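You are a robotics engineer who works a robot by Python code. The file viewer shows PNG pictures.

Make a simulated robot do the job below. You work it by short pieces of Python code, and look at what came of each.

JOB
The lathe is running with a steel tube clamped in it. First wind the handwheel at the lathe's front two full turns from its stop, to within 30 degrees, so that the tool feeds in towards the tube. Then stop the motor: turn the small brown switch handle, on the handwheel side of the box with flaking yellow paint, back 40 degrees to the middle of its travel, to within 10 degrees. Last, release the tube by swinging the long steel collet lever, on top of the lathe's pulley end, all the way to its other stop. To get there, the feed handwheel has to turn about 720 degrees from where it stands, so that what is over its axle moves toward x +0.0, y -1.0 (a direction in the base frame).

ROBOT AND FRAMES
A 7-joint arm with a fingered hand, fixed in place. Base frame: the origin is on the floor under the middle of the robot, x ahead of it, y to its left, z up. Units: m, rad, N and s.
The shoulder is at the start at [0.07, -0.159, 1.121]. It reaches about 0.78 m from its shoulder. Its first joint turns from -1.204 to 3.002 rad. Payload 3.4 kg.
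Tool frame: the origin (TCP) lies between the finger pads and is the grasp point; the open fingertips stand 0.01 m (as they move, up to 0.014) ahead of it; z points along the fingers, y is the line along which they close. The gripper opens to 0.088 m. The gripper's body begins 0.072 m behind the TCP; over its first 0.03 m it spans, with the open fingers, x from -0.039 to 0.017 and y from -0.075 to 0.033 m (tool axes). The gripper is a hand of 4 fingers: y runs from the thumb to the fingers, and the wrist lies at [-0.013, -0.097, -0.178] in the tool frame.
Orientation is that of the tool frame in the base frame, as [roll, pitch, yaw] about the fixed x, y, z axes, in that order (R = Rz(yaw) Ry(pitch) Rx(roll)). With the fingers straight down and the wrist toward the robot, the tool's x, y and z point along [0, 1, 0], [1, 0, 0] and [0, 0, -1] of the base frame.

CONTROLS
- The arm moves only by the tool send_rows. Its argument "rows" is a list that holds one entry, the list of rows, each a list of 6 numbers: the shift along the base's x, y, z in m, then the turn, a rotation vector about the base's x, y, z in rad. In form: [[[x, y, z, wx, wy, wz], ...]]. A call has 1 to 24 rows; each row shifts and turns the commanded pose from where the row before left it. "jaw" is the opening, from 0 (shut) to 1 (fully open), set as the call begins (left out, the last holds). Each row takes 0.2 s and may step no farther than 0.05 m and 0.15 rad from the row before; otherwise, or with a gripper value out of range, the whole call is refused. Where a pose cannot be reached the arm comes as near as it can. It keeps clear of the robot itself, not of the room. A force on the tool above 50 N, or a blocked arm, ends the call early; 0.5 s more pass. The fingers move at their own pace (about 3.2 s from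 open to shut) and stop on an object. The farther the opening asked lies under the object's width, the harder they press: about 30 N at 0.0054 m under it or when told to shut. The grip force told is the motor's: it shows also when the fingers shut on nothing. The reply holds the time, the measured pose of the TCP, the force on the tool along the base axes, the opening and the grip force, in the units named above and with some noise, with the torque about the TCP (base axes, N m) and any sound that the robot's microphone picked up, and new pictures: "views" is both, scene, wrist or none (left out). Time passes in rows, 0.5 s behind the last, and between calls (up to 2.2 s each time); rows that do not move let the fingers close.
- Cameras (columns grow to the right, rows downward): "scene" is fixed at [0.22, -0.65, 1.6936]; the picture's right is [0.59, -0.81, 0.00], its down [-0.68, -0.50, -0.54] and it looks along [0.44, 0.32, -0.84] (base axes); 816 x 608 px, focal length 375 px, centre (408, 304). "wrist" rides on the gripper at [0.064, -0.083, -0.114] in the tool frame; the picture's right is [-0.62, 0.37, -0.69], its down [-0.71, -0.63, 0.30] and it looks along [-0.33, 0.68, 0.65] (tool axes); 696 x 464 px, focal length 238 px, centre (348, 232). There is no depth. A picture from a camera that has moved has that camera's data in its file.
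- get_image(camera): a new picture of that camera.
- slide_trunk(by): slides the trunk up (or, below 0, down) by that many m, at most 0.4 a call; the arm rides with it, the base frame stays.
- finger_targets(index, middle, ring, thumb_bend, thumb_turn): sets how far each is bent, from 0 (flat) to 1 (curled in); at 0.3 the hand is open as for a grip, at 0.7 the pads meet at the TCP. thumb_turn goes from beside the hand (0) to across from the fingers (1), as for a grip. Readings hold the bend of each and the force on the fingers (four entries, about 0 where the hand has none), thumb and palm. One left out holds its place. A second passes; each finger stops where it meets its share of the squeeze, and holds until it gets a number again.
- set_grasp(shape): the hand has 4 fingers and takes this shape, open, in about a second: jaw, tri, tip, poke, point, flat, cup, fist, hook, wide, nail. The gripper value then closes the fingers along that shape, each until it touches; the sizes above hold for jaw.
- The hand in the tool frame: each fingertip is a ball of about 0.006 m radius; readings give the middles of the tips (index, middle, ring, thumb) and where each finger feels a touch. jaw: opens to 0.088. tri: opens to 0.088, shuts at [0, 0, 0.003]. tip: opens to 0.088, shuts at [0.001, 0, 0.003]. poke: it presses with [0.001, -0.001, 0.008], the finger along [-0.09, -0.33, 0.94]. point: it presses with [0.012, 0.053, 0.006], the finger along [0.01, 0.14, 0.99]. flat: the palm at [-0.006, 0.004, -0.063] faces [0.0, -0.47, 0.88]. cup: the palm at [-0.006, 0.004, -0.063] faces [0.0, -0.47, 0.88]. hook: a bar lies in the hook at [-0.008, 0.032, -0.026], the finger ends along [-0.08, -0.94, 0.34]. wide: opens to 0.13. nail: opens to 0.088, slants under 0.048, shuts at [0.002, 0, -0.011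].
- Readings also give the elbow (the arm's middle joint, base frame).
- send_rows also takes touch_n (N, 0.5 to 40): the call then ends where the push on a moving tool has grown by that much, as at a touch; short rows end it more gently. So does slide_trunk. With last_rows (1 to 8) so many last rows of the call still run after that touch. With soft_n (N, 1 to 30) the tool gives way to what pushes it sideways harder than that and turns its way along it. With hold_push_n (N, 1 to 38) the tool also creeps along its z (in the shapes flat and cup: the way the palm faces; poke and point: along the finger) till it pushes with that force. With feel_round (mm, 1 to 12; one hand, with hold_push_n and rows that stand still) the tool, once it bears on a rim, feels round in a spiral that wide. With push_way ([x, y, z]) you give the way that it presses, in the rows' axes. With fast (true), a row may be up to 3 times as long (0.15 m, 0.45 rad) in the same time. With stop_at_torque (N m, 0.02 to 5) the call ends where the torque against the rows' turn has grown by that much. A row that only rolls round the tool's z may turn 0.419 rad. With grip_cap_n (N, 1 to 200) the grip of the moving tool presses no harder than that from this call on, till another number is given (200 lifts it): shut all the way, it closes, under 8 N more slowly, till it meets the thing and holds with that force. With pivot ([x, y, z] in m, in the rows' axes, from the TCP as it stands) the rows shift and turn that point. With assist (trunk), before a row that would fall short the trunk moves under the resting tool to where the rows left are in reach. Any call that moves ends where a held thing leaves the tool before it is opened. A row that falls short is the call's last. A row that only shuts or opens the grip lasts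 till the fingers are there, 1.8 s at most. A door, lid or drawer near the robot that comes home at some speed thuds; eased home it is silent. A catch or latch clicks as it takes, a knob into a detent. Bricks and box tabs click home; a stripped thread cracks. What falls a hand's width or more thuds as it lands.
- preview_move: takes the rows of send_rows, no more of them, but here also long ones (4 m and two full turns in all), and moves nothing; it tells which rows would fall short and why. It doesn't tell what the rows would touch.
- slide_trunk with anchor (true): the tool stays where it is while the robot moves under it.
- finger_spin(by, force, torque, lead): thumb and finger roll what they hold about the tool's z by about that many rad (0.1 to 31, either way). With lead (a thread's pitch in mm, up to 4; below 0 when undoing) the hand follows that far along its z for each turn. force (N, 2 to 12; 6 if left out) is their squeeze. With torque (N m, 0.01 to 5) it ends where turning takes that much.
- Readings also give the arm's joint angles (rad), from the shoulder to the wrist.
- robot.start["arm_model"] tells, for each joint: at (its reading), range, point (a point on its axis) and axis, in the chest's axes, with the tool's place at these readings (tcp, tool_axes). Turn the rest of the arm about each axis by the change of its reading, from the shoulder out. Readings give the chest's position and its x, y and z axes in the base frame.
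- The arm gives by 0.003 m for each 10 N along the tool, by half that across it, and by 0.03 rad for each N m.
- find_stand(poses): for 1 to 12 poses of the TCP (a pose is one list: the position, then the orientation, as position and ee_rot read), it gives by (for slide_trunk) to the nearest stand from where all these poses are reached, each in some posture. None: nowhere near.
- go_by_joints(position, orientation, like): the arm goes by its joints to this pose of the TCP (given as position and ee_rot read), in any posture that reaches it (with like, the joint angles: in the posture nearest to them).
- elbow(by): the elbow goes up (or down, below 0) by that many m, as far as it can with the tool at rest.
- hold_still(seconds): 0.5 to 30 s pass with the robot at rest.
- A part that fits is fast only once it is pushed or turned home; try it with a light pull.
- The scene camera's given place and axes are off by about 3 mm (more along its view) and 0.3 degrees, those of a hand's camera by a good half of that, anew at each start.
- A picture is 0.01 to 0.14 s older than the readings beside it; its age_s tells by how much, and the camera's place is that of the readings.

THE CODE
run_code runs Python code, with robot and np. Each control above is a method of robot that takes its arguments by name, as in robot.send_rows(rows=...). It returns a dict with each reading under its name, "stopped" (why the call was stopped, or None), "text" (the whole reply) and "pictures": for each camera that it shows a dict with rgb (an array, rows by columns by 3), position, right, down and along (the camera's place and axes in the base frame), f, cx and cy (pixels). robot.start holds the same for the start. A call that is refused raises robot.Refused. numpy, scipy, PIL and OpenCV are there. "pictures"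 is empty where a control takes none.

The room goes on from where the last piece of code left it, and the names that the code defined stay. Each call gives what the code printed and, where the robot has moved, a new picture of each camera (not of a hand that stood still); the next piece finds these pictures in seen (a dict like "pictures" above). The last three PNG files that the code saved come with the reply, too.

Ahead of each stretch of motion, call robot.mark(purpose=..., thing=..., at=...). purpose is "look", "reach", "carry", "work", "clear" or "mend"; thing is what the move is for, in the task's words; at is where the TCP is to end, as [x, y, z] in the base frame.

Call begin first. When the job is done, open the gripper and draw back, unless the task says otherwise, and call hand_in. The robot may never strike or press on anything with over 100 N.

Request:
begin()

```text
The code runs in /workdir/runs/start0.
t: 0.0
position: [0.2671, -0.3727, 1.3912]
ee_rot: [3.141, -0.002, 1.57]
ft_force: [-0.5, 0.1, -0.2]
torque: [-0.01, -0.01, 0.0]
grip_width: 0.0876
gripper_force: 0.1
shape: jaw
bend: [0.3, 0.3, 0.3, 0.3, 0.97]
finger forces: [0.1, 0.0, 0.1, 0.1, 0.1, 0.0]
fingertips: [[0.0046, 0.0493, 0.0019], [-0.0087, 0.05, 0.0029], [-0.0229, 0.0497, -0.0003], [-0.0002, -0.0493, 0.0012]]
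joint angles: [2.878, -0.127, -1.646, 1.143, -2.14, 1.958, 1.986]
elbow: [0.1415, -0.1503, 1.3915]
trunk travel left (down, up): [-0.743, 0.097]
chest position: [-0.0003, -0.0024, 1.1209]
chest axes: [[1.0, 0.0, 0.0001], [0.0, 1.0, 0.0012], [-0.0001, -0.0012, 1.0]]
at 0 s; pictures: scene, wrist
```

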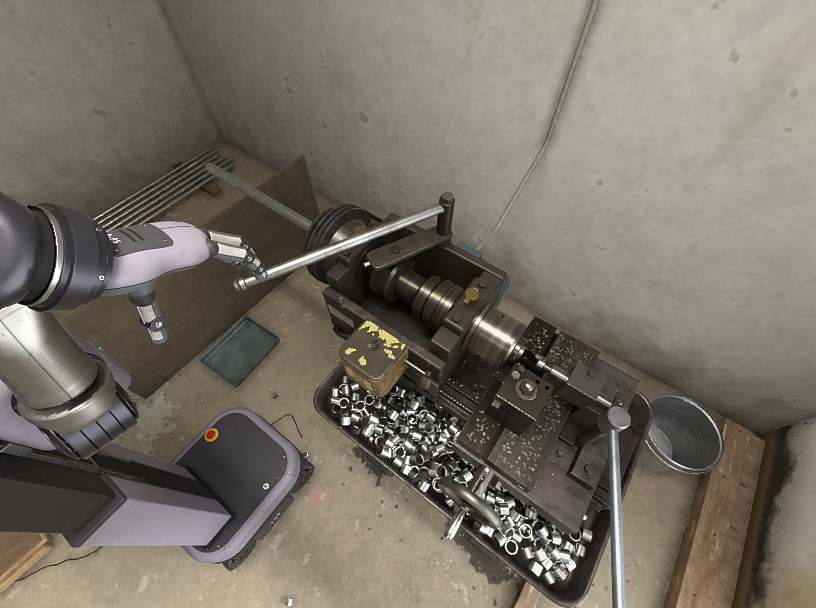

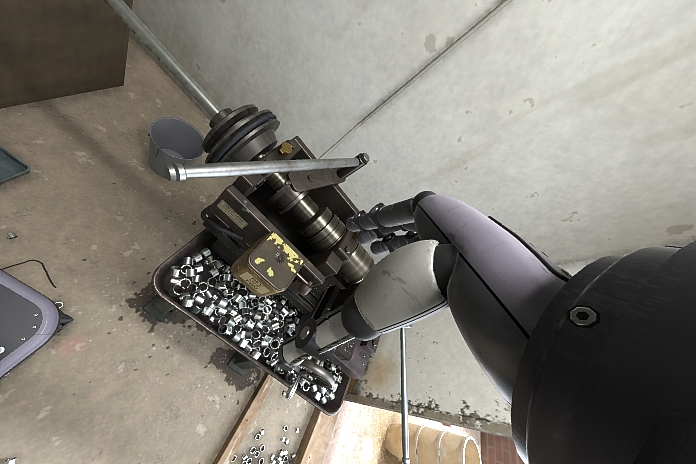

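```python
import numpy as np, json
from PIL import Image
S=robot.start
print(S.keys())
for k,v in S.items():
    if k not in('pictures',): print(k, v)
for c,p in S['pictures'].items():
    print(c,{k:v for k,v in p.items() if k!='rgb'})
def crop(p,box,s,name):
    im=Image.fromarray(np.asarray(p['rgb']).astype(np.uint8)).crop(box)
    im=im.resize((im.width*s,im.height*s),Image.LANCZOS); im.save(name)
sc=S['pictures']['scene']; wr=S['pictures']['wrist']
crop(sc,(320,290,560,560),4,'a.png')
crop(wr,(200,210,400,430),5,'b.png')
crop(sc,(210,150,530,350),4,'c.png')
```

```text
dict_keys(['stopped', 'text', 't', 'position', 'ee_rot', 'ft_force', 'torque', 'grip_width', 'gripper_force', 'shape', 'bend', 'finger forces', 'fingertips', 'joint angles', 'elbow', 'trunk travel left (down, up)', 'chest position', 'chest axes', 'pictures', 'arm_model'])
stopped None
text t: 0.0
position: [0.2671, -0.3727, 1.3912]
ee_rot: [3.141, -0.002, 1.57]
ft_force: [-0.5, 0.1, -0.2]
torque: [-0.01, -0.01, 0.0]
grip_width: 0.0876
gripper_force: 0.1
shape: jaw
bend: [0.3, 0.3, 0.3, 0.3, 0.97]
finger forces: [0.1, 0.0, 0.1, 0.1, 0.1, 0.0]
fingertips: [[0.0046, 0.0493, 0.0019], [-0.0087, 0.05, 0.0029], [-0.0229, 0.0497, -0.0003], [-0.0002, -0.0493, 0.0012]]
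joint angles: [2.878, -0.127, -1.646, 1.143, -2.14, 1.958, 1.986]
elbow: [0.1415, -0.1503, 1.3915]
trunk travel left (down, up): [-0.743, 0.097]
chest position: [-0.0003, -0.0024, 1.1209]
chest axes: [[1.0, 0.0, 0.0001], [0.0, 1.0, 0.0012], [-0.0001, -0.0012, 1.0]]
t 0.0
position [0.2671, -0.3727, 1.3912]
ee_rot [3.141, -0.002, 1.57]
ft_force [-0.5, 0.1, -0.2]
torque [-0.01, -0.01, 0.0]
grip_width 0.0876
gripper_force 0.1
shape jaw
bend [0.3, 0.3, 0.3, 0.3, 0.97]
finger forces [0.1, 0.0, 0.1, 0.1, 0.1, 0.0]
fingertips [[0.0046, 0.0493, 0.0019], [-0.0087, 0.05, 0.0029], [-0.0229, 0.0497, -0.0003], [-0.0002, -0.0493, 0.0012]]
joint angles [2.878, -0.127, -1.646, 1.143, -2.14, 1.958, 1.986]
elbow [0.1415, -0.1503, 1.3915]
trunk travel left (down, up) [-0.743, 0.097]
chest position [-0.0003, -0.0024, 1.1209]
chest axes [[1.0, 0.0, 0.0001], [0.0, 1.0, 0.0012], [-0.0001, -0.0012, 1.0]]
arm_model {'at': [2.87875, -0.12776, -1.64532, 1.14319, -2.13908, 1.95756, 1.98653], 'range': [[-1.15192, 2.96706], [-0.40143, 2.56563], [-2.56563, 2.56563], [0.03491, 2.51327], [-2.86234, 2.86234], [-2.00713, 2.00713], [-3.00197, 3.00197]], 'point': [[0.0701, -0.0908, 0.0004], [0.0701, -0.1575, 0.0005], [0.0917, -0.1467, 0.0808], [0.1411, -0.1498, 0.2724], [0.155, -0.2139, 0.3449], [0.1692, -0.3822, 0.4498], [0.2023, -0.3822, 0.4058]], 'axis': [[0.0, -1.0, 0.0012], [0.9656, -0.0003, -0.2599], [0.2578, 0.1285, 0.9576], [0.9654, -0.0741, -0.2499], [0.0716, -0.8466, 0.5275], [0.7308, 0.4044, 0.5499], [0.6017, -0.0013, -0.7987]], 'slides': [False, False, False, False, False, False, False], 'tcp': [0.266, -0.3698, 0.2719], 'tool_axes': [[0.0002, 1.0, -0.0014], [1.0, -0.0002, -0.0001], [-0.0001, -0.0014, -1.0]]}
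scene {'position': array([ 0.22  , -0.65  ,  1.6936]), 'right': array([ 0.5925, -0.8056,  0.    ]), 'down': array([-0.6763, -0.4974, -0.5433]), 'along': array([ 0.4376,  0.3219, -0.8396]), 'f': 374.7, 'cx': 408.0, 'cy': 304.0, 'age_s': 0.037}
wrist {'position': array([ 0.1824, -0.3091,  1.5065]), 'right': array([ 0.3697, -0.6207,  0.6914]), 'down': array([-0.6295, -0.7147, -0.3049]), 'along': array([ 0.6835, -0.3224, -0.6549]), 'f': 237.8, 'cx': 348.0, 'cy': 232.0, 'age_s': 0.027}
at 0 s; pictures: a.png, b.png, c.png
```

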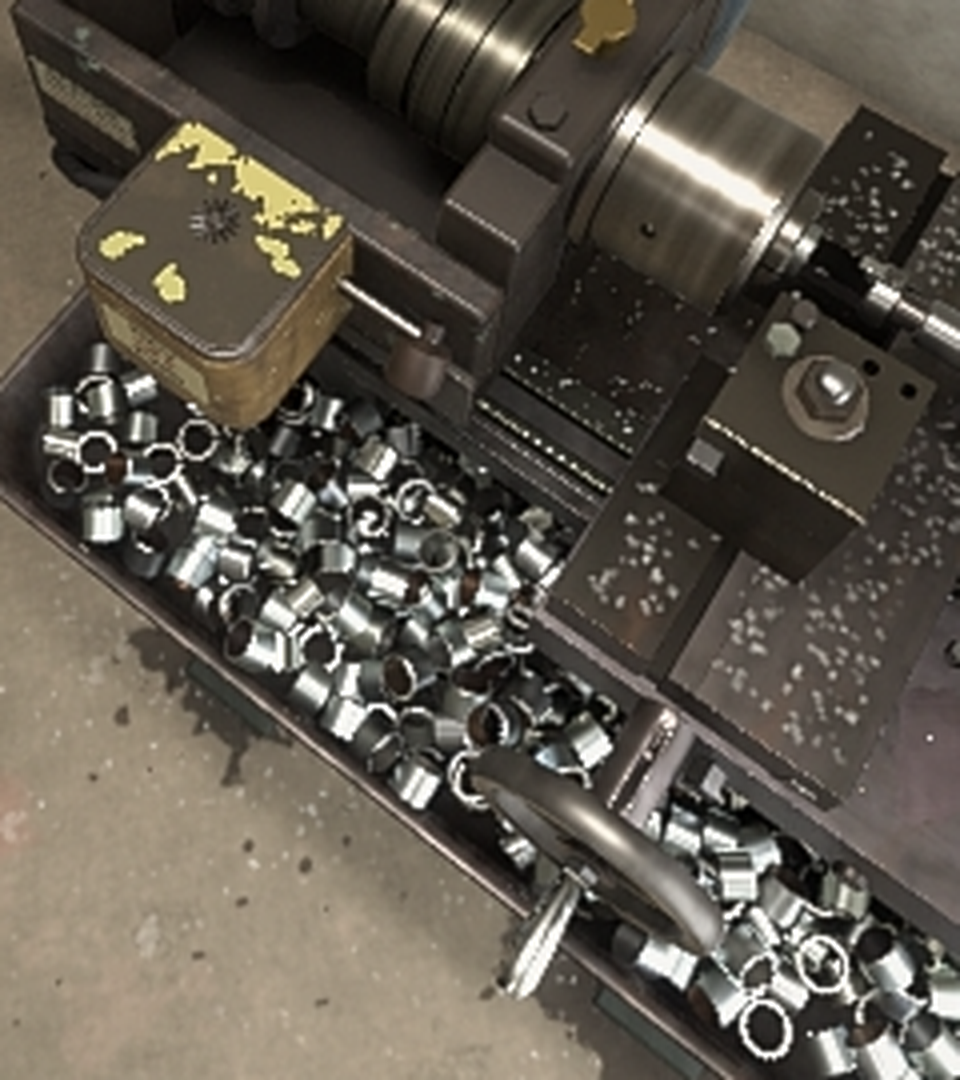

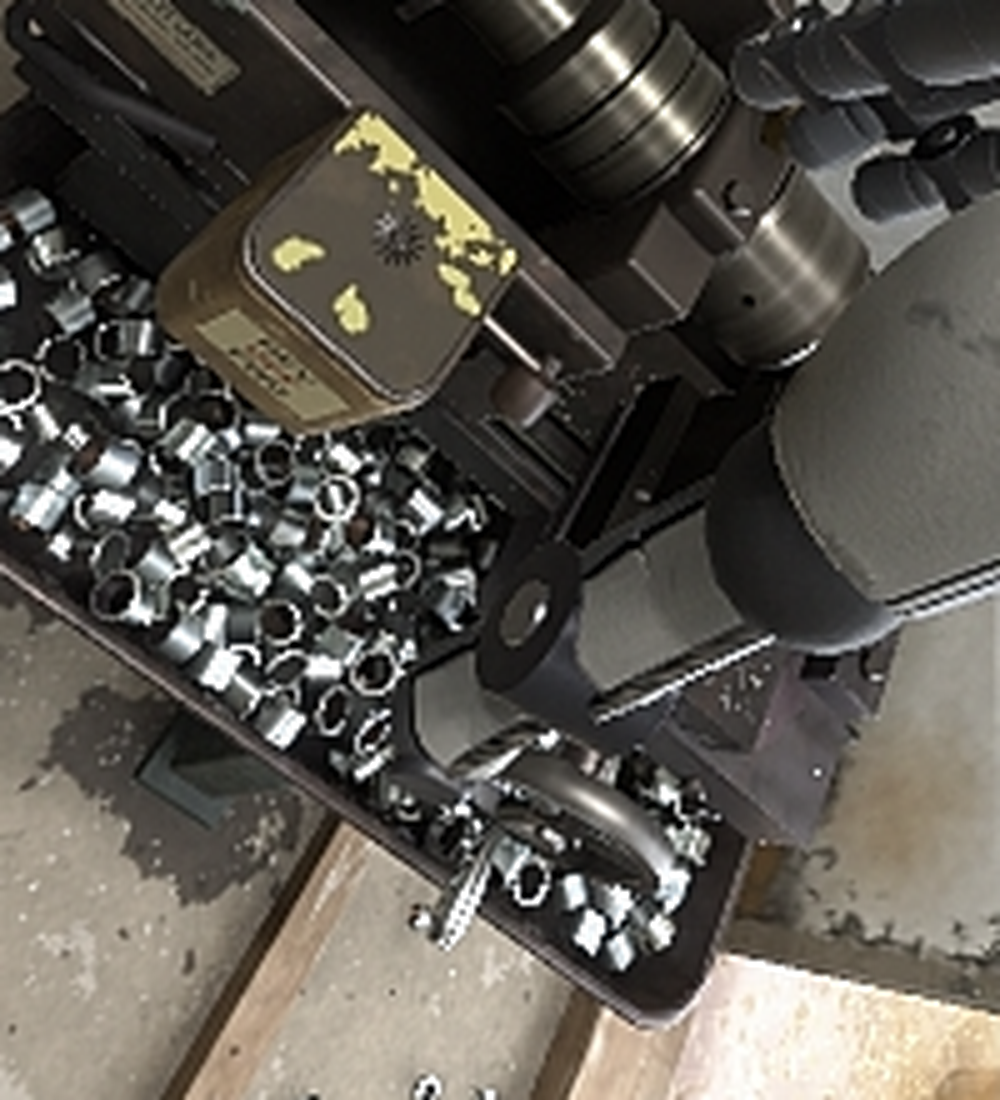

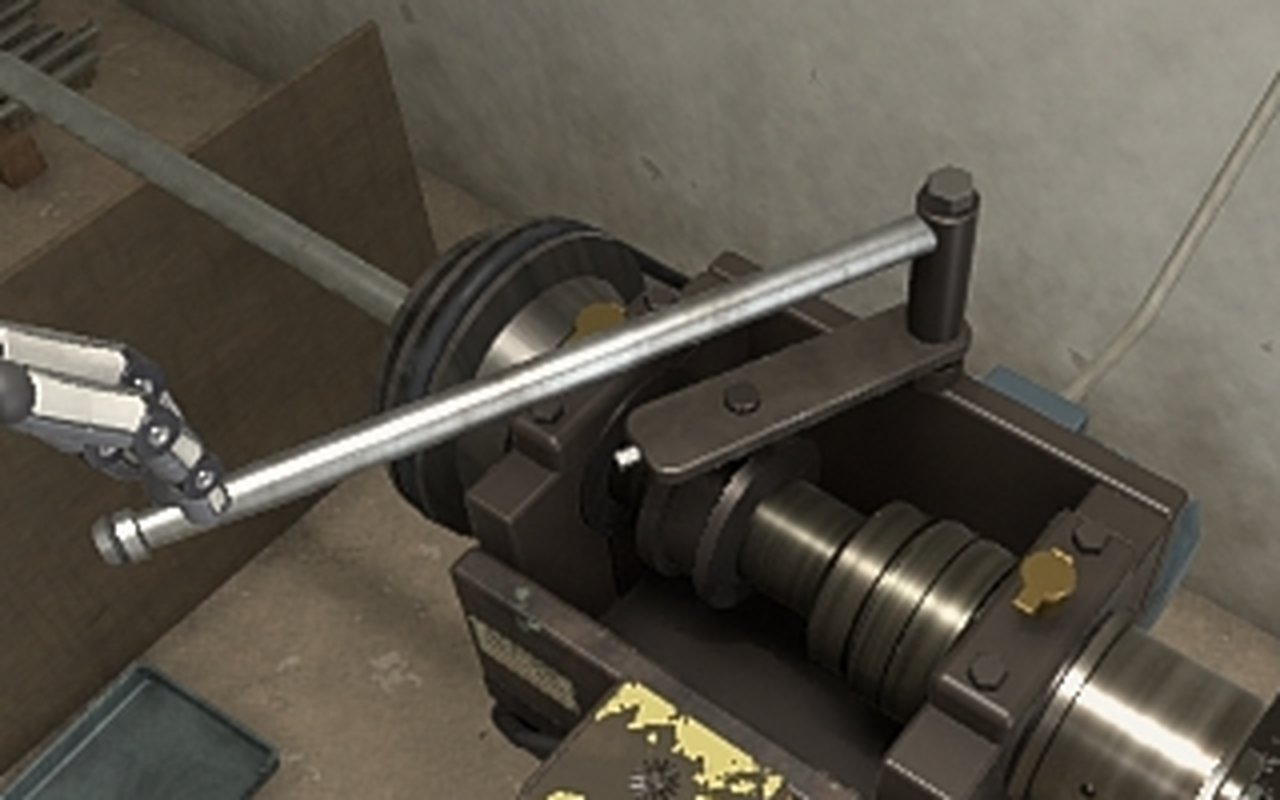

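```python
from PIL import ImageDraw
def avg(cam,n=8):
    ims=[robot.get_image(camera=cam) for _ in range(n)]
    ps=[i['pictures'][cam] if 'pictures' in i else i for i in ims]
    p=dict(ps[0]); p['rgb']=np.mean([np.asarray(q['rgb']).astype(float) for q in ps],0)
    for k in('position','right','down','along'): p[k]=np.mean([q[k] for q in ps],0)
    return p
sc0=avg('scene'); wr0=avg('wrist')
def crop(p,box,s,name,grid=10,gamma=1.0,pts=None):
    a=np.clip(np.asarray(p['rgb']).astype(float),0,255)
    a=255*(a/255)**gamma
    im=Image.fromarray(a.astype(np.uint8)).crop(box)
    im=im.resize((im.width*s,im.height*s),Image.BICUBIC)
    d=ImageDraw.Draw(im)
    if grid:
        for x in range((box[0]+grid-1)//grid*grid,box[2],grid):
            X=(x-box[0])*s; d.line([(X,0),(X,8)],fill=(255,255,0)); d.text((X+2,8),str(x),fill=(255,255,0))
            for y in range((box[1]+grid-1)//grid*grid,box[3],grid):
                Y=(y-box[1])*s; d.point([(X,Y),(X+1,Y),(X,Y+1),(X-1,Y),(X,Y-1)],fill=(0,255,255))
        for y in range((box[1]+grid-1)//grid*grid,box[3],grid):
            Y=(y-box[1])*s; d.line([(0,Y),(8,Y)],fill=(255,255,0)); d.text((10,Y-4),str(y),fill=(255,255,0))
    if pts is not None:
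        for P in pts:
            u,v=proj(p,P); X=(u-box[0])*s;Y=(v-box[1])*s
            d.ellipse([X-2,Y-2,X+2,Y+2],fill=(255,0,0))
    im.save(name)
def ray(p,u,v):
    d=p['along']+p['right']*(u-p['cx'])/p['f']+p['down']*(v-p['cy'])/p['f']
    return np.array(p['position']),d/np.linalg.norm(d)
def proj(p,P):
    d=np.array(P)-p['position']; z=d@p['along']
    return np.array([p['cx']+p['f']*(d@p['right'])/z,p['cy']+p['f']*(d@p['down'])/z])
def tri(*obs):
    A=np.zeros((3,3));b=np.zeros(3)
    for p,u,v in obs:
        o,d=ray(p,u,v);M=np.eye(3)-np.outer(d,d);A+=M;b+=M@o
    X=np.linalg.solve(A,b)
    return X,[np.round(proj(p,X)-[u,v],1) for p,u,v in obs]
crop(sc0,(425,455,515,550),11,'a.png',gamma=0.8)
crop(wr0,(270,335,350,410),12,'b.png',gamma=0.8)
print({k:v for k,v in wr0.items() if k!='rgb'})
```

```text
{'position': array([ 0.18245  , -0.3093875,  1.5068875]), 'right': array([ 0.3696, -0.6215,  0.6908]), 'down': array([-0.6294875, -0.71435  , -0.3058   ]), 'along': array([ 0.6835125, -0.3217   , -0.6552625]), 'f': 237.8, 'cx': 348.0, 'cy': 232.0, 'age_s': 0.044}
at 4 s; pictures: a.png, b.png
```

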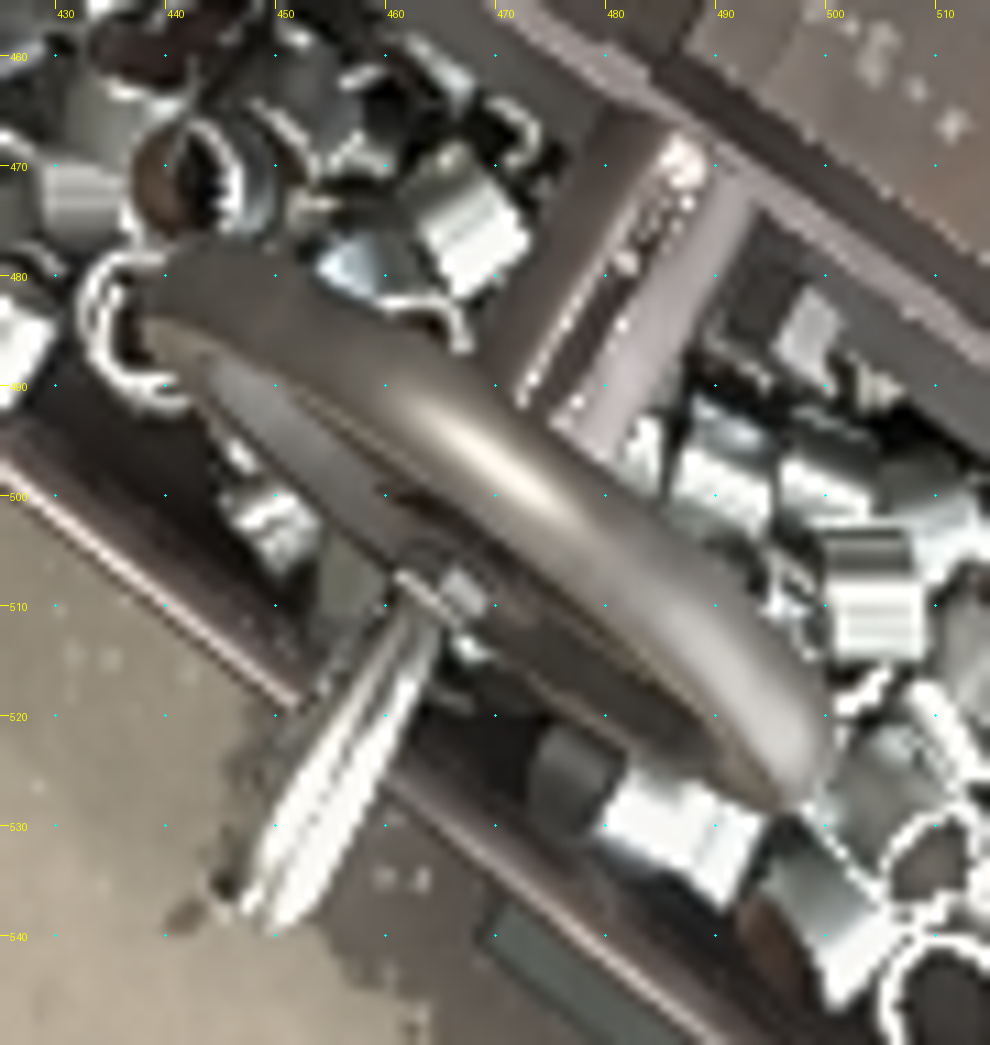

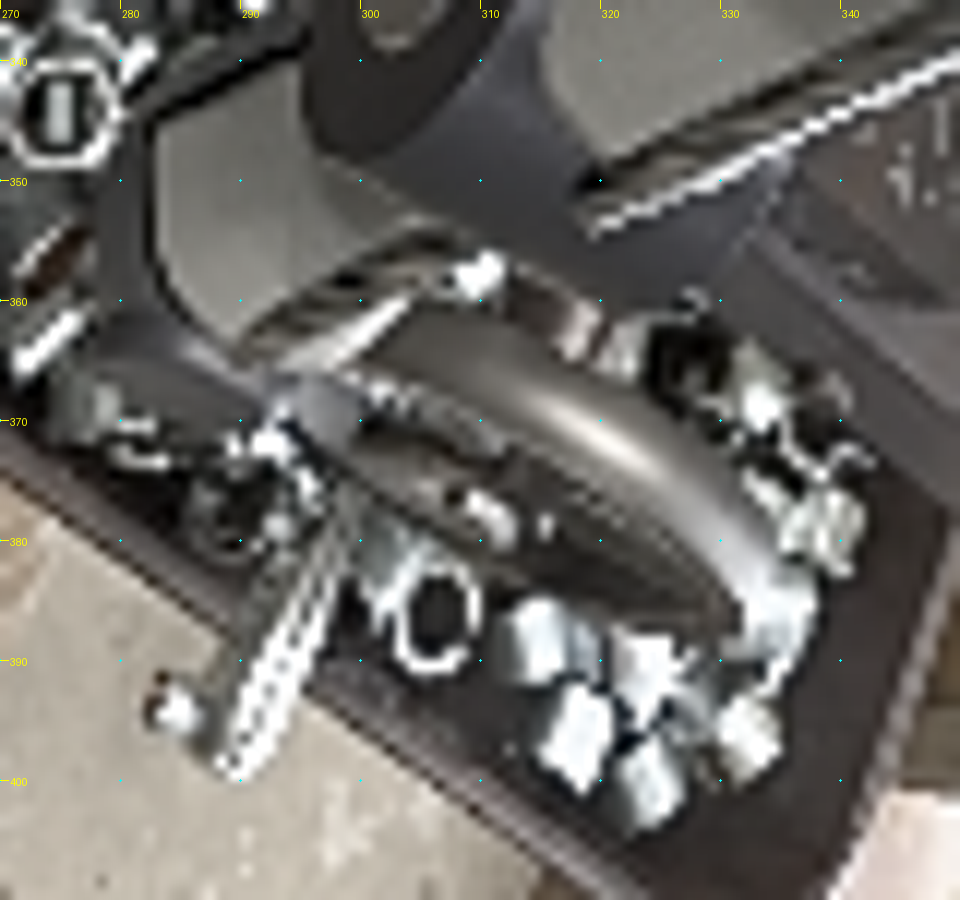

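```python
np.set_printoptions(precision=4,suppress=True)
pairs={
'crank tip':((447.5,538),(287.5,398)),
'crank root':((463,510),(298,377)),
'box star':((320+215/4,290+220/4),(200+398/5,210+238/5)),
'box spot1':((320+120/4,290+243/4),(200+297/5,210+253/5)),
'box spot2':((320+171/4,290+285/4),(200+351/5,210+312/5)),
'sw shaft0':((320+343/4,290+285/4),(200+487/5,210+320/5)),
'sw shaft1':((320+430/4,290+335/4),(200+547/5,210+370/5)),
'sw handle':((320+414/4,290+368/4),(200+522/5,210+397/5)),
'lever top':((210+950/4,150+183/4),(364,158)),
'lever tip':((210+112/4,150+540/4),(172,173)),
'chuck hole':((320+648/4,290+230/4),(200+748/5,210+300/5)),
'oiler':((210+600/4,150+320/4),(287,148)),
}
for k,(a,b) in pairs.items():
    print(k,*tri((sc0,*a),(wr0,*b)))
crop(sc0,(385,335,455,405),14,'a.png',gamma=0.6)
crop(wr0,(275,255,330,310),16,'b.png',gamma=0.6)
crop(wr0,(150,100,390,260),5,'c.png',gamma=0.7,grid=20)
```

```text
crank tip [ 0.272  -0.7003  0.8902] [array([-0.2,  0.5]), array([ 0.2, -0.5])]
crank root [ 0.3242 -0.6997  0.8917] [array([-0.7,  1.8]), array([ 0.6, -1.4])]
box star [ 0.4315 -0.4161  1.0755] [array([-0.2,  0.7]), array([ 0.3, -0.6])]
box spot1 [ 0.3968 -0.389   1.0764] [array([-0.2,  0.6]), array([ 0.3, -0.6])]
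box spot2 [ 0.395  -0.4202  1.0744] [array([-0.2,  0.7]), array([ 0.3, -0.6])]
sw shaft0 [ 0.4474 -0.4767  1.0521] [array([-0.4,  1.3]), array([ 0.5, -1.1])]
sw shaft1 [ 0.4564 -0.5204  1.0396] [array([-0.3,  0.9]), array([ 0.3, -0.7])]
sw handle [ 0.4428 -0.5214  1.0292] [array([-0.2,  0.7]), array([ 0.2, -0.5])]
lever top [ 0.6999 -0.388   1.2173] [array([0.1, 2.4]), array([ 0.8, -1.7])]
lever tip [ 0.3414 -0.2209  1.2034] [array([-0.2,  0.9]), array([ 0.5, -1. ])]
chuck hole [ 0.543  -0.579   1.0783] [array([-0.2,  0.8]), array([ 0.2, -0.5])]
oiler [ 0.5851 -0.2638  1.1501] [array([0. , 1.3]), array([ 0.4, -1.1])]
at 4 s; pictures: a.png, b.png, c.png
```

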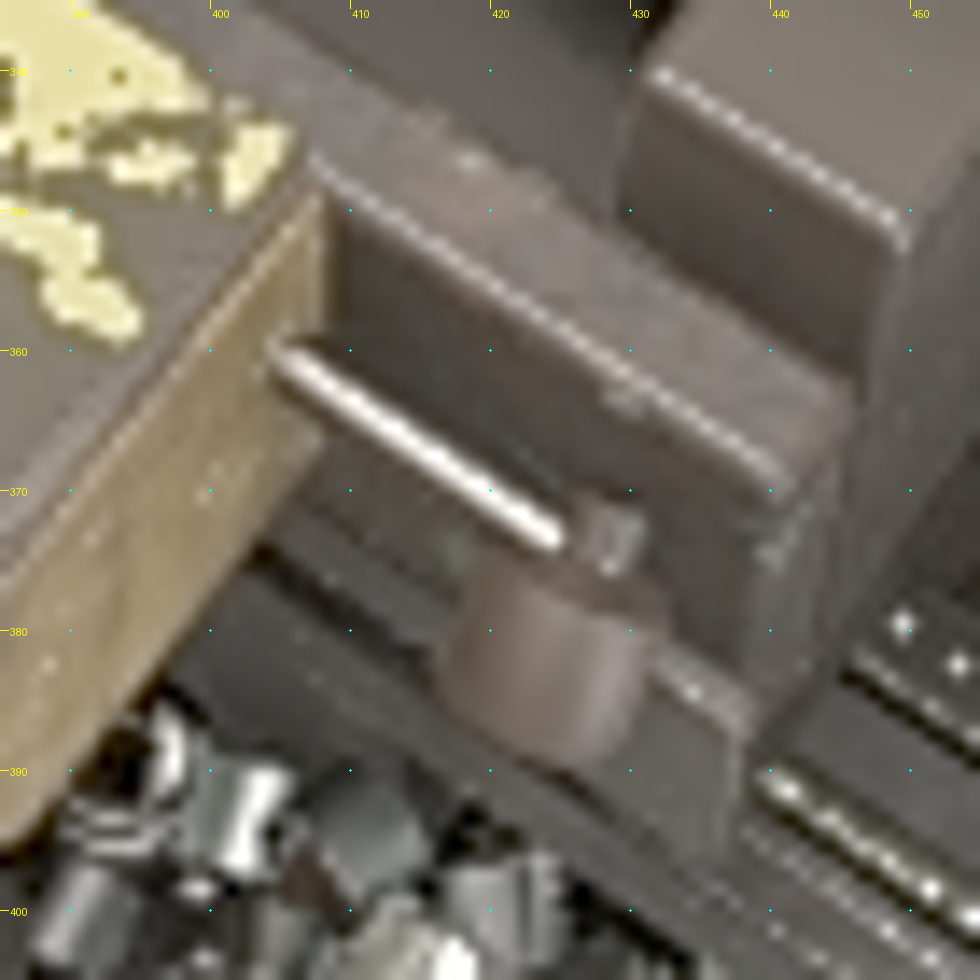

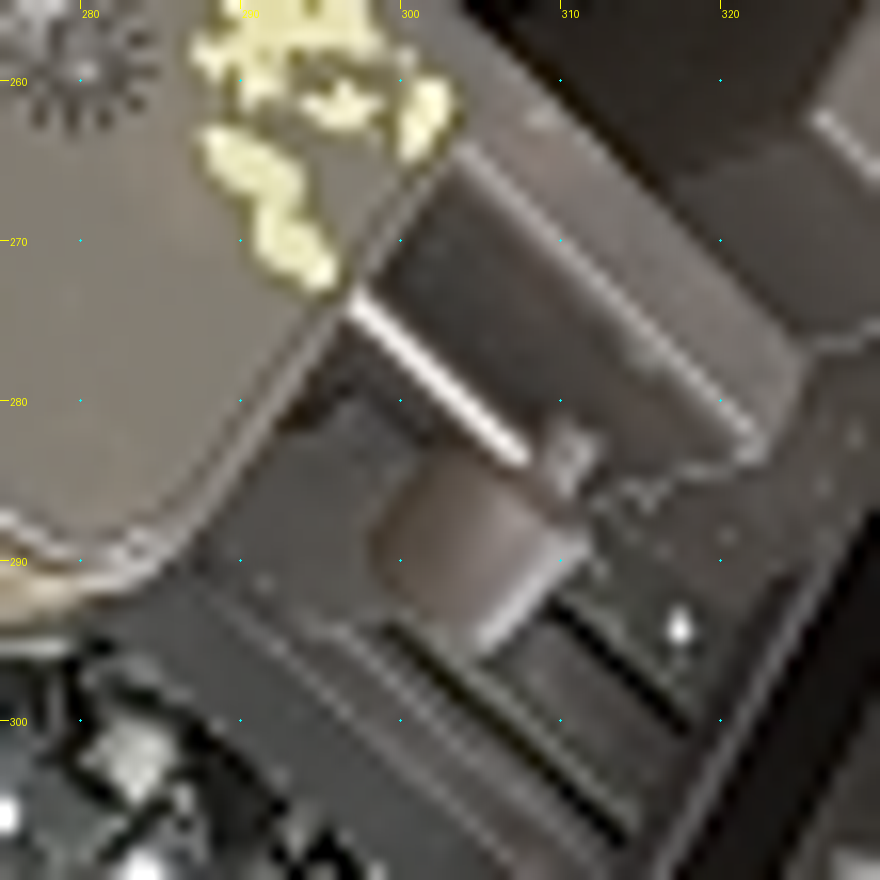

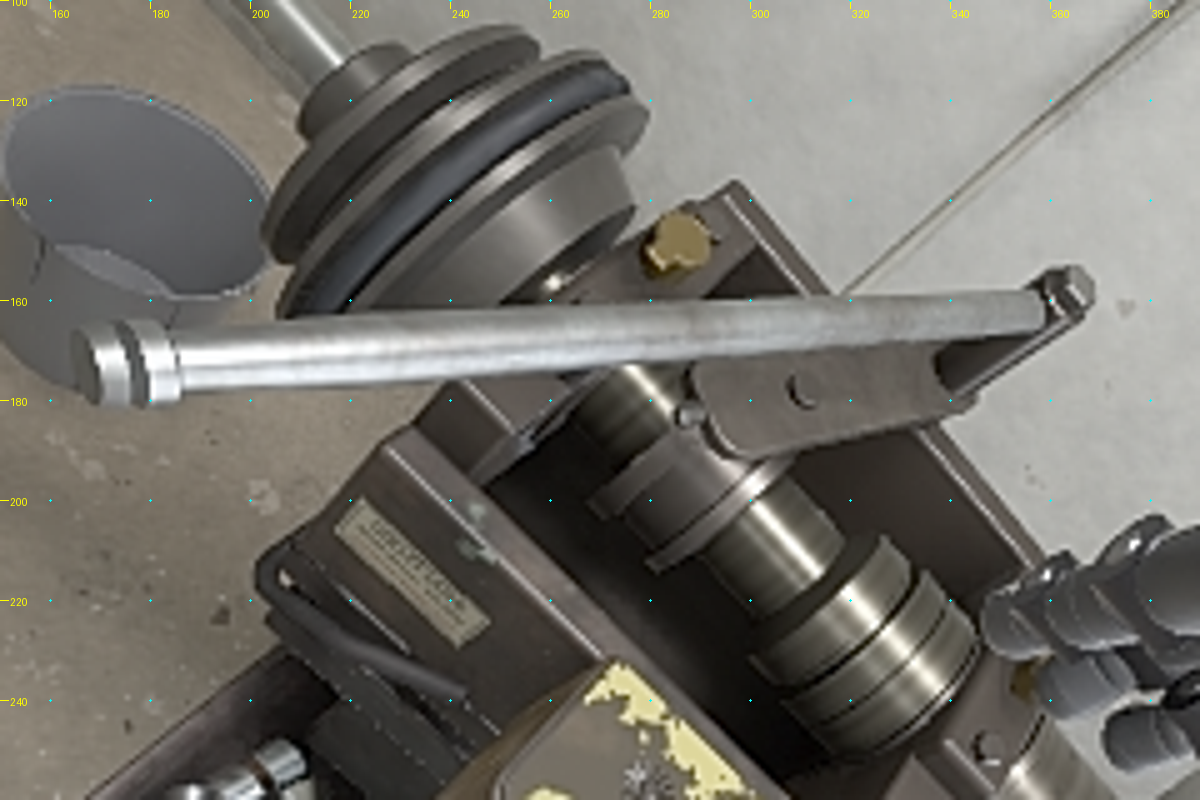

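```python
from scipy.optimize import least_squares
from scipy.spatial.transform import Rotation as Rot
cs=[(440.5,478.2),(445,476.8),(452.3,479.5),(458.6,483.2),(467.7,488.2),(475,493.6),(483.2,499.5),(492.3,506.8),(497.7,514),(500.9,521.4),(499.5,526.8),(495.9,529.1),(492.3,528.6),(483.2,524.1),(475.9,520.5),(455,503.2),(447.7,496.4),(441.4,489.5),(437.7,484.5)]
cw=[(310,360.8),(317.5,364.6),(326.7,370.4),(333.3,377.5),(330,388.3),(320,386.3),(311.7,383.3),(305,379.2)]
th=np.linspace(0,2*np.pi,720)
def ring(x,yaw=0):
    e=np.array([-np.sin(yaw),np.cos(yaw),0])
    return x[:3]+x[3]*(np.outer(np.cos(th),e)+np.outer(np.sin(th),[0,0,1]))
def res(x):
    P=ring(x,x[5]);r=[]
    for p,c,off in((sc0,cs,(-.2,.7)),(wr0,cw,(.3,-.6))):
        for u,v in c:
            o,d=ray(p,u+off[0],v+off[1]);q=P-o
            r.append(np.min(np.linalg.norm(q-np.outer(q@d,d),axis=1))-x[4])
    return np.array(r)*1000
f=least_squares(res,[0.335,-0.70,0.945,0.06,0.01,0]);print(f.x,f.fun.round(1))
# lathe yaw from long edges
def onz(p,u,v,z):
    o,d=ray(p,u,v);return o+d*(z-o[2])/d[2]
a=onz(sc0,407.5,346.5,1.06);b=onz(sc0,441,369,1.06);c=onz(sc0,210+458/4,150+572/4,1.06);print(a,b,c,np.degrees(np.arctan2(*(c-b)[:2])))
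print(tri((sc0,441,369),(wr0,322.7,283)),tri((sc0,210+458/4,150+572/4),(wr0,227,188.5)))
crop(sc0,(420,300,680,608),4,'a.png',gamma=0.7,grid=20)
crop(wr0,(260,300,460,464),6,'b.png',gamma=0.7,grid=20)
```

```text
[ 0.3353 -0.6976  0.9457  0.0531  0.0092  0.0052] [-0.2 -0.1 -0.6 -1.1  0.  -0.2  0.5  1.5  0.2 -0.4 -0.3  0.4  0.3  0.1
  1.5 -0.6 -0.9 -0.9  1.2  0.3  0.   0.3 -0.5  0.3 -0.5  0.4 -0.6]
[ 0.4732 -0.4626  1.06  ] [ 0.4727 -0.5383  1.06  ] [ 0.4703 -0.253   1.06  ] -0.47783612958158356
(array([ 0.4707, -0.539 ,  1.0603]), [array([-0.3,  1. ]), array([ 0.3, -0.7])]) (array([ 0.4723, -0.25  ,  1.0552]), [array([-0., -0.]), array([-0.,  0.])])
at 4 s; pictures: a.png, b.png
```

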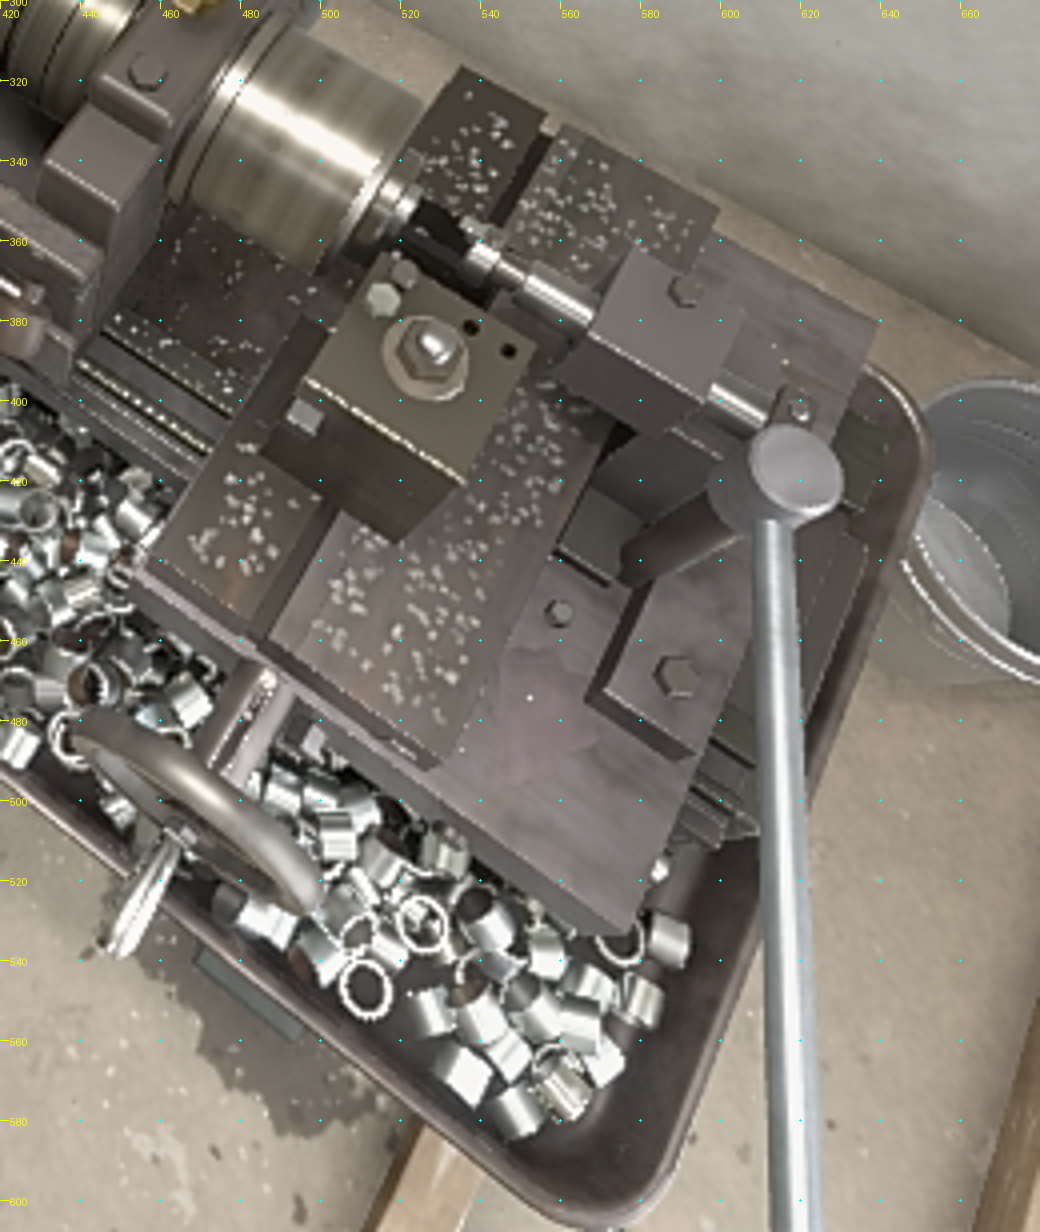

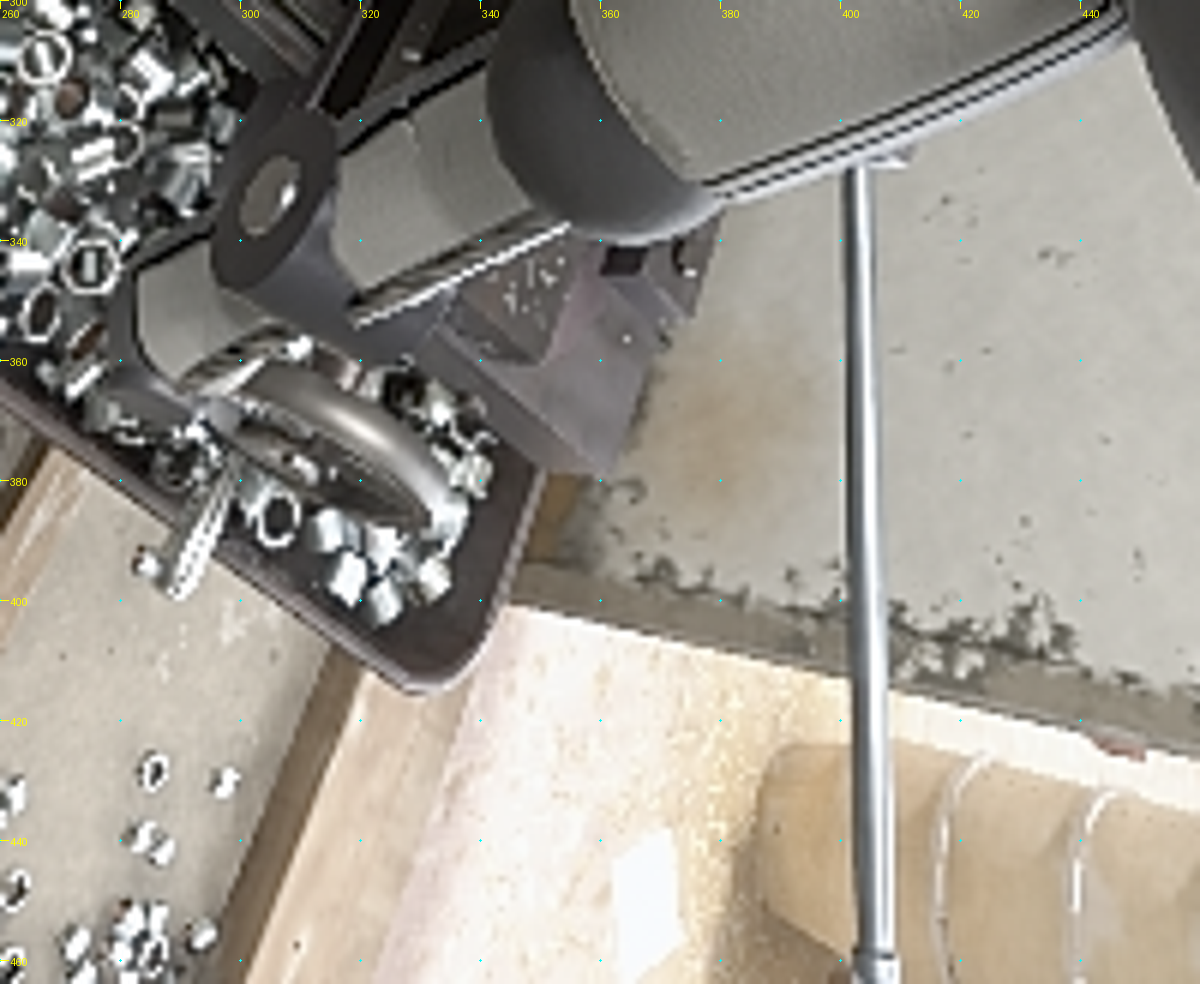

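```python
AM=S['arm_model']; q0=np.array(AM['at']); RG=np.array(AM['range']); PT=np.array(AM['point']); AX=np.array(AM['axis']); AX/=np.linalg.norm(AX,axis=1)[:,None]
T0=np.array(AM['tcp']); R0=np.array(AM['tool_axes']).T
def fk(q,chest=np.array(S['chest position'])):
    R=np.eye(3);t=np.zeros(3);pts=[]
    for i in range(7):
        pts.append(R@PT[i]+t+chest)
        Ri=Rot.from_rotvec(AX[i]*(q[i]-q0[i])).as_matrix()
        t=t+R@(PT[i]-Ri@PT[i]);R=R@Ri
    return R@T0+t+chest,R@R0,np.array(pts)
def ik(p,R,qs,chest=np.array(S['chest position']),w=1e-3):
    def r(q):
        a,b,_=fk(q,chest);return np.r_[a-p,0.3*Rot.from_matrix(b@R.T).as_rotvec(),w*(q-qs)]
    f=least_squares(r,np.clip(qs,RG[:,0]+1e-3,RG[:,1]-1e-3),bounds=(RG[:,0],RG[:,1]))
    return f.x,np.linalg.norm(f.fun[:6])
def Rof(r): return Rot.from_euler('xyz',r['ee_rot']).as_matrix()
def eul(R): return Rot.from_matrix(R).as_euler('xyz').tolist()
Rw=np.array([[0,0,1],[0,-1,0],[1,0,0]],float).T
print(np.linalg.det(Rw))
rng=np.random.default_rng(0)
for i in range(14):
    q,e=ik(np.array([0.295,-0.698,0.893]),Rw,rng.uniform(RG[:,0],RG[:,1]))
    if e<1e-3: print(q.round(2),fk(q)[2][3],fk(q)[2][5])
def line_rows(p0,Ra,p1,Rb,n,ease=True):
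    s=np.linspace(0,1,n+1)
    if ease: s=0.5*s+0.5*(3*s**2-2*s**3)
    rv=Rot.from_matrix(Rb@Ra.T).as_rotvec()
    return [list(np.r_[(np.array(p1)-p0)*d,rv*d]) for d in np.diff(s)]
p0=np.array(S['position']);Ra=Rof(S)
print(Rot.from_matrix(Rw@Ra.T).as_rotvec())
rows=line_rows(p0,Ra,[0.21,-0.68,0.92],Rw,22)
print(robot.preview_move(rows=[rows])['text'])
print('tail lever',tri((sc0,613,432),(wr0,403,328)))
```

```text
1.0
[ 0.01  1.68  1.73  1.2  -1.01  1.16  1.88] [ 0.0743 -0.441   1.1228] [ 0.1171 -0.6012  0.8803]
[ 1.85  1.97  0.56  1.2  -1.6   0.75  1.74] [-0.0157 -0.4232  1.0726] [ 0.1171 -0.6012  0.8803]
[ 0.07  1.67  1.67  1.2  -1.02  1.15  1.87] [ 0.0727 -0.441   1.1225] [ 0.1171 -0.6012  0.8803]
[ 1.07  0.74 -0.86  1.2  -2.86 -1.48 -0.45] [ 0.2296 -0.3641  1.0127] [ 0.1172 -0.6011  0.8804]
[ 1.79  1.23 -0.56  1.2   2.56 -1.39 -1.03] [ 0.1531 -0.4283  1.1152] [ 0.1172 -0.6011  0.8804]
[ 2.55  2.46  0.93  1.2  -0.26 -0.35 -0.46] [-0.0286 -0.354   0.9434] [ 0.1172 -0.6011  0.8805]
[ 1.85  1.97  0.56  1.2  -1.6   0.75  1.74] [-0.0158 -0.4232  1.0725] [ 0.1171 -0.6012  0.8803]
[ 0.74  1.69  1.12  1.2  -1.11  1.09  1.84] [ 0.0558 -0.4407  1.1185] [ 0.1171 -0.6012  0.8803]
[ 0.21  0.45 -1.55  1.2  -1.84 -0.96  0.09] [ 0.1201 -0.3075  0.8874] [ 0.1172 -0.6011  0.8804]
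[ 1.2074 -1.2077 -1.2091]
every row is in reach
fingertips at the last pose, as now bent (base frame): [[0.211, -0.728, 0.926], [0.212, -0.729, 0.912], [0.209, -0.729, 0.898], [0.21, -0.629, 0.921]]
tail lever (array([ 0.533 , -0.8211,  1.0869]), [array([-0.1,  0.7]), array([ 0.1, -0.4])])
at 6 s; pictures: scene, wrist
```

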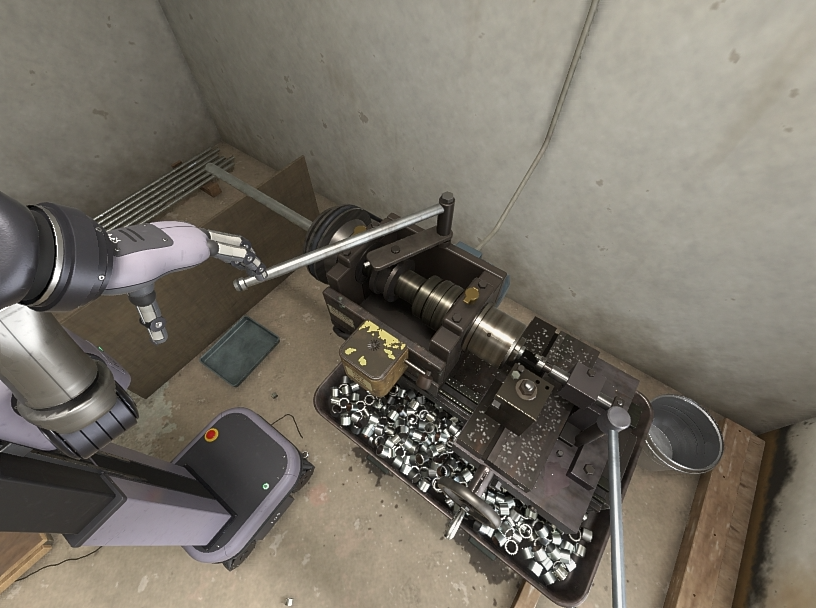

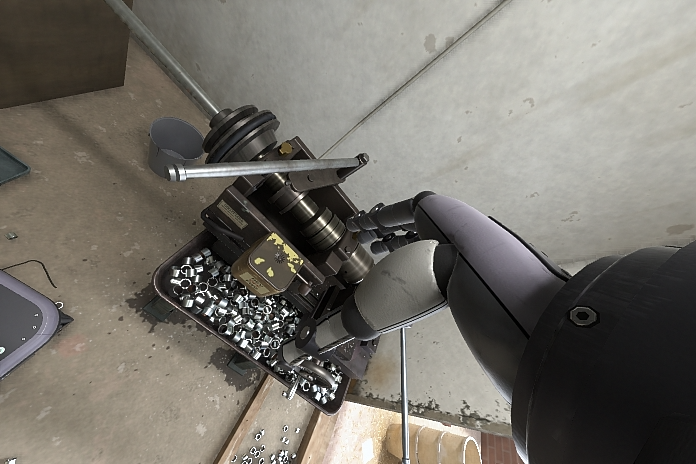

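```python
C=np.array([0.335,-0.698,0.946]); RC=0.053
def Rroll(ph):
    y=np.array([0,-np.cos(ph),np.sin(ph)]);z=np.array([1.,0,0]);return np.c_[np.cross(y,z),y,z]
CAMP=np.array([0.064,-0.083,-0.114])
RS=Rof(S)
CR,CD,CA=[RS.T@S['pictures']['wrist'][k] for k in('right','down','along')]
def fakecam(p,R): return dict(position=p+R@CAMP,right=R@CR,down=R@CD,along=R@CA,f=237.8,cx=348,cy=232)
for deg in(0,25,45,70,90):
    Rb=Rroll(np.radians(deg));p1=np.array([0.23,-0.698,0.90])
    q=np.array(S['joint angles']);p=p0.copy();R=Ra.copy();me=0
    for r in line_rows(p0,Ra,p1,Rb,22):
        p=p+r[:3];R=Rot.from_rotvec(r[3:]).as_matrix()@R;q,e=ik(p,R,q,w=3e-3);me=max(me,e)
    print(deg,'pre',q.round(2),round(me,4),fk(q)[2][3],fk(q)[2][5])
    cam=fakecam(p1,Rb);print('  see wheel',proj(cam,C),'switch',proj(cam,[0.445,-0.52,1.03]))
    Q=[]
    for a in np.linspace(0,2*np.pi,13):
        q,e=ik(np.array([0.3,C[1]+RC*np.sin(a),C[2]-RC*np.cos(a)]),Rb,q,w=3e-3);Q.append(q)
    print('  ',np.min(Q,0).round(2),np.max(Q,0).round(2))
```

```text
0 pre [ 2.97  1.43 -1.49  1.23 -0.94  1.36  2.01] 0.0 [ 0.074  -0.4408  1.1324] [ 0.0521 -0.6012  0.8873]
  see wheel [221.2654 263.2357] switch [-211.573   438.6906]
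   [ 2.92  1.08 -1.33  0.95 -1.1   1.04  1.76] [ 2.97  1.51 -1.19  1.65 -0.86  1.3   2.11]
25 pre [ 2.97  1.61 -1.45  0.98 -0.91  1.54  1.69] 0.0 [ 0.0661 -0.4381  1.0812] [ 0.0521 -0.6156  0.8476]
  see wheel [240.3415 251.2984] switch [-129.0349  265.2591]
   [ 2.83  1.23 -1.28  0.58 -1.33  1.16  1.43] [ 2.97  1.78 -0.95  1.49 -0.86  1.53  1.78]
45 pre [ 2.97  1.84 -1.36  0.58 -0.99  1.62  1.53] 0.0001 [ 0.0582 -0.4224  1.0216] [ 0.0521 -0.6384  0.8226]
  see wheel [256.6164 248.5983] switch [-15.8735 182.7849]
   [ 2.56  1.33 -1.01  0.32 -2.31  1.18  1.2 ] [ 2.97  2.11  0.04  1.29 -0.82  1.72  1.65]
70 pre [ 2.97  2.04 -0.95  0.2  -1.42  1.68  1.32] 0.0263 [ 0.0608 -0.3994  0.9745] [ 0.0517 -0.6494  0.8206]
  see wheel [275.2894 252.8663] switch [110.6087 145.5448]
   [ 2.27  1.95 -0.08  0.3  -2.36  1.29  1.01] [ 2.97  2.12  0.51  0.97 -2.16  1.49  1.38]
90 pre [ 2.97  2.01 -1.03  0.2  -1.41  1.83  1.04] 0.0516 [ 0.0598 -0.4027  0.9801] [ 0.0494 -0.6563  0.8323]
  see wheel [287.4537 261.2617] switch [186.9946 146.973 ]
   [ 2.64  1.93 -0.07  0.27 -2.45  1.53  0.93] [ 2.97  2.1   0.19  0.59 -2.32  1.66  1.12]
at 6 s; pictures: none, as the robot has not moved
```

```python
cmd={'p':p0.copy(),'R':Ra.copy()}
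LOG=[]
def send(rows,show=True,**kw):
    rows=[[float(x) for x in r] for r in rows]
    r=robot.send_rows(rows=[rows],**kw)
    if r['stopped'] is None:
        for w in rows:
            cmd['p']=cmd['p']+np.array(w[:3]);cmd['R']=Rot.from_rotvec(w[3:]).as_matrix()@cmd['R']
    else:
        cmd['p']=np.array(r['position']);cmd['R']=Rof(r)
    LOG.append(r)
    if show: print(r['text']);print('cmd',cmd['p'])
    return r
p1=np.array([0.235,-0.70,0.895])
rows=line_rows(cmd['p'],cmd['R'],p1,Rw,22)
print(robot.preview_move(rows=[rows])['text'])
robot.mark(purpose='reach',thing='crank of the feed handwheel',at=[0.298,-0.70,0.894])
r=send(rows,jaw=0.6)
wr1=avg('wrist',5); sc1=avg('scene',3)
crop(wr1,(140,150,400,400),4,'a.png',gamma=0.8,grid=20)
```

```text
every row is in reach
fingertips at the last pose, as now bent (base frame): [[0.236, -0.748, 0.9], [0.237, -0.749, 0.886], [0.234, -0.749, 0.872], [0.235, -0.649, 0.895]]
t: 14.0
position: [0.2324, -0.6996, 0.8964]
ee_rot: [2.256, -1.567, 0.888]
ft_force: [0.3, -0.3, 0.7]
torque: [0.0, 0.0, 0.0]
grip_width: 0.0526
gripper_force: 0.1
shape: jaw
bend: [0.46, 0.46, 0.46, 0.46, 1.0]
finger forces: [0.0, 0.1, 0.0, 0.0, 0.1, 0.0]
fingertips: [[0.0045, 0.0317, 0.0036], [-0.0089, 0.0324, 0.0026], [-0.0232, 0.0335, 0.0001], [0.0, -0.0325, 0.003]]
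joint angles: [2.651, 1.421, -1.234, 1.227, -0.883, 1.381, 2.033]
elbow: [0.0827, -0.4386, 1.1304]
joints allow a turn about the tool's z of: [0.698, -0.698]
trunk travel left (down, up): [-0.743, 0.097]
chest position: [-0.001, -0.0026, 1.1197]
chest axes: [[1.0, 0.0, 0.0004], [0.0, 1.0, 0.0022], [-0.0004, -0.0022, 1.0]]
cmd [ 0.235 -0.7    0.895]
at 15 s; pictures: scene, wrist, a.png
```

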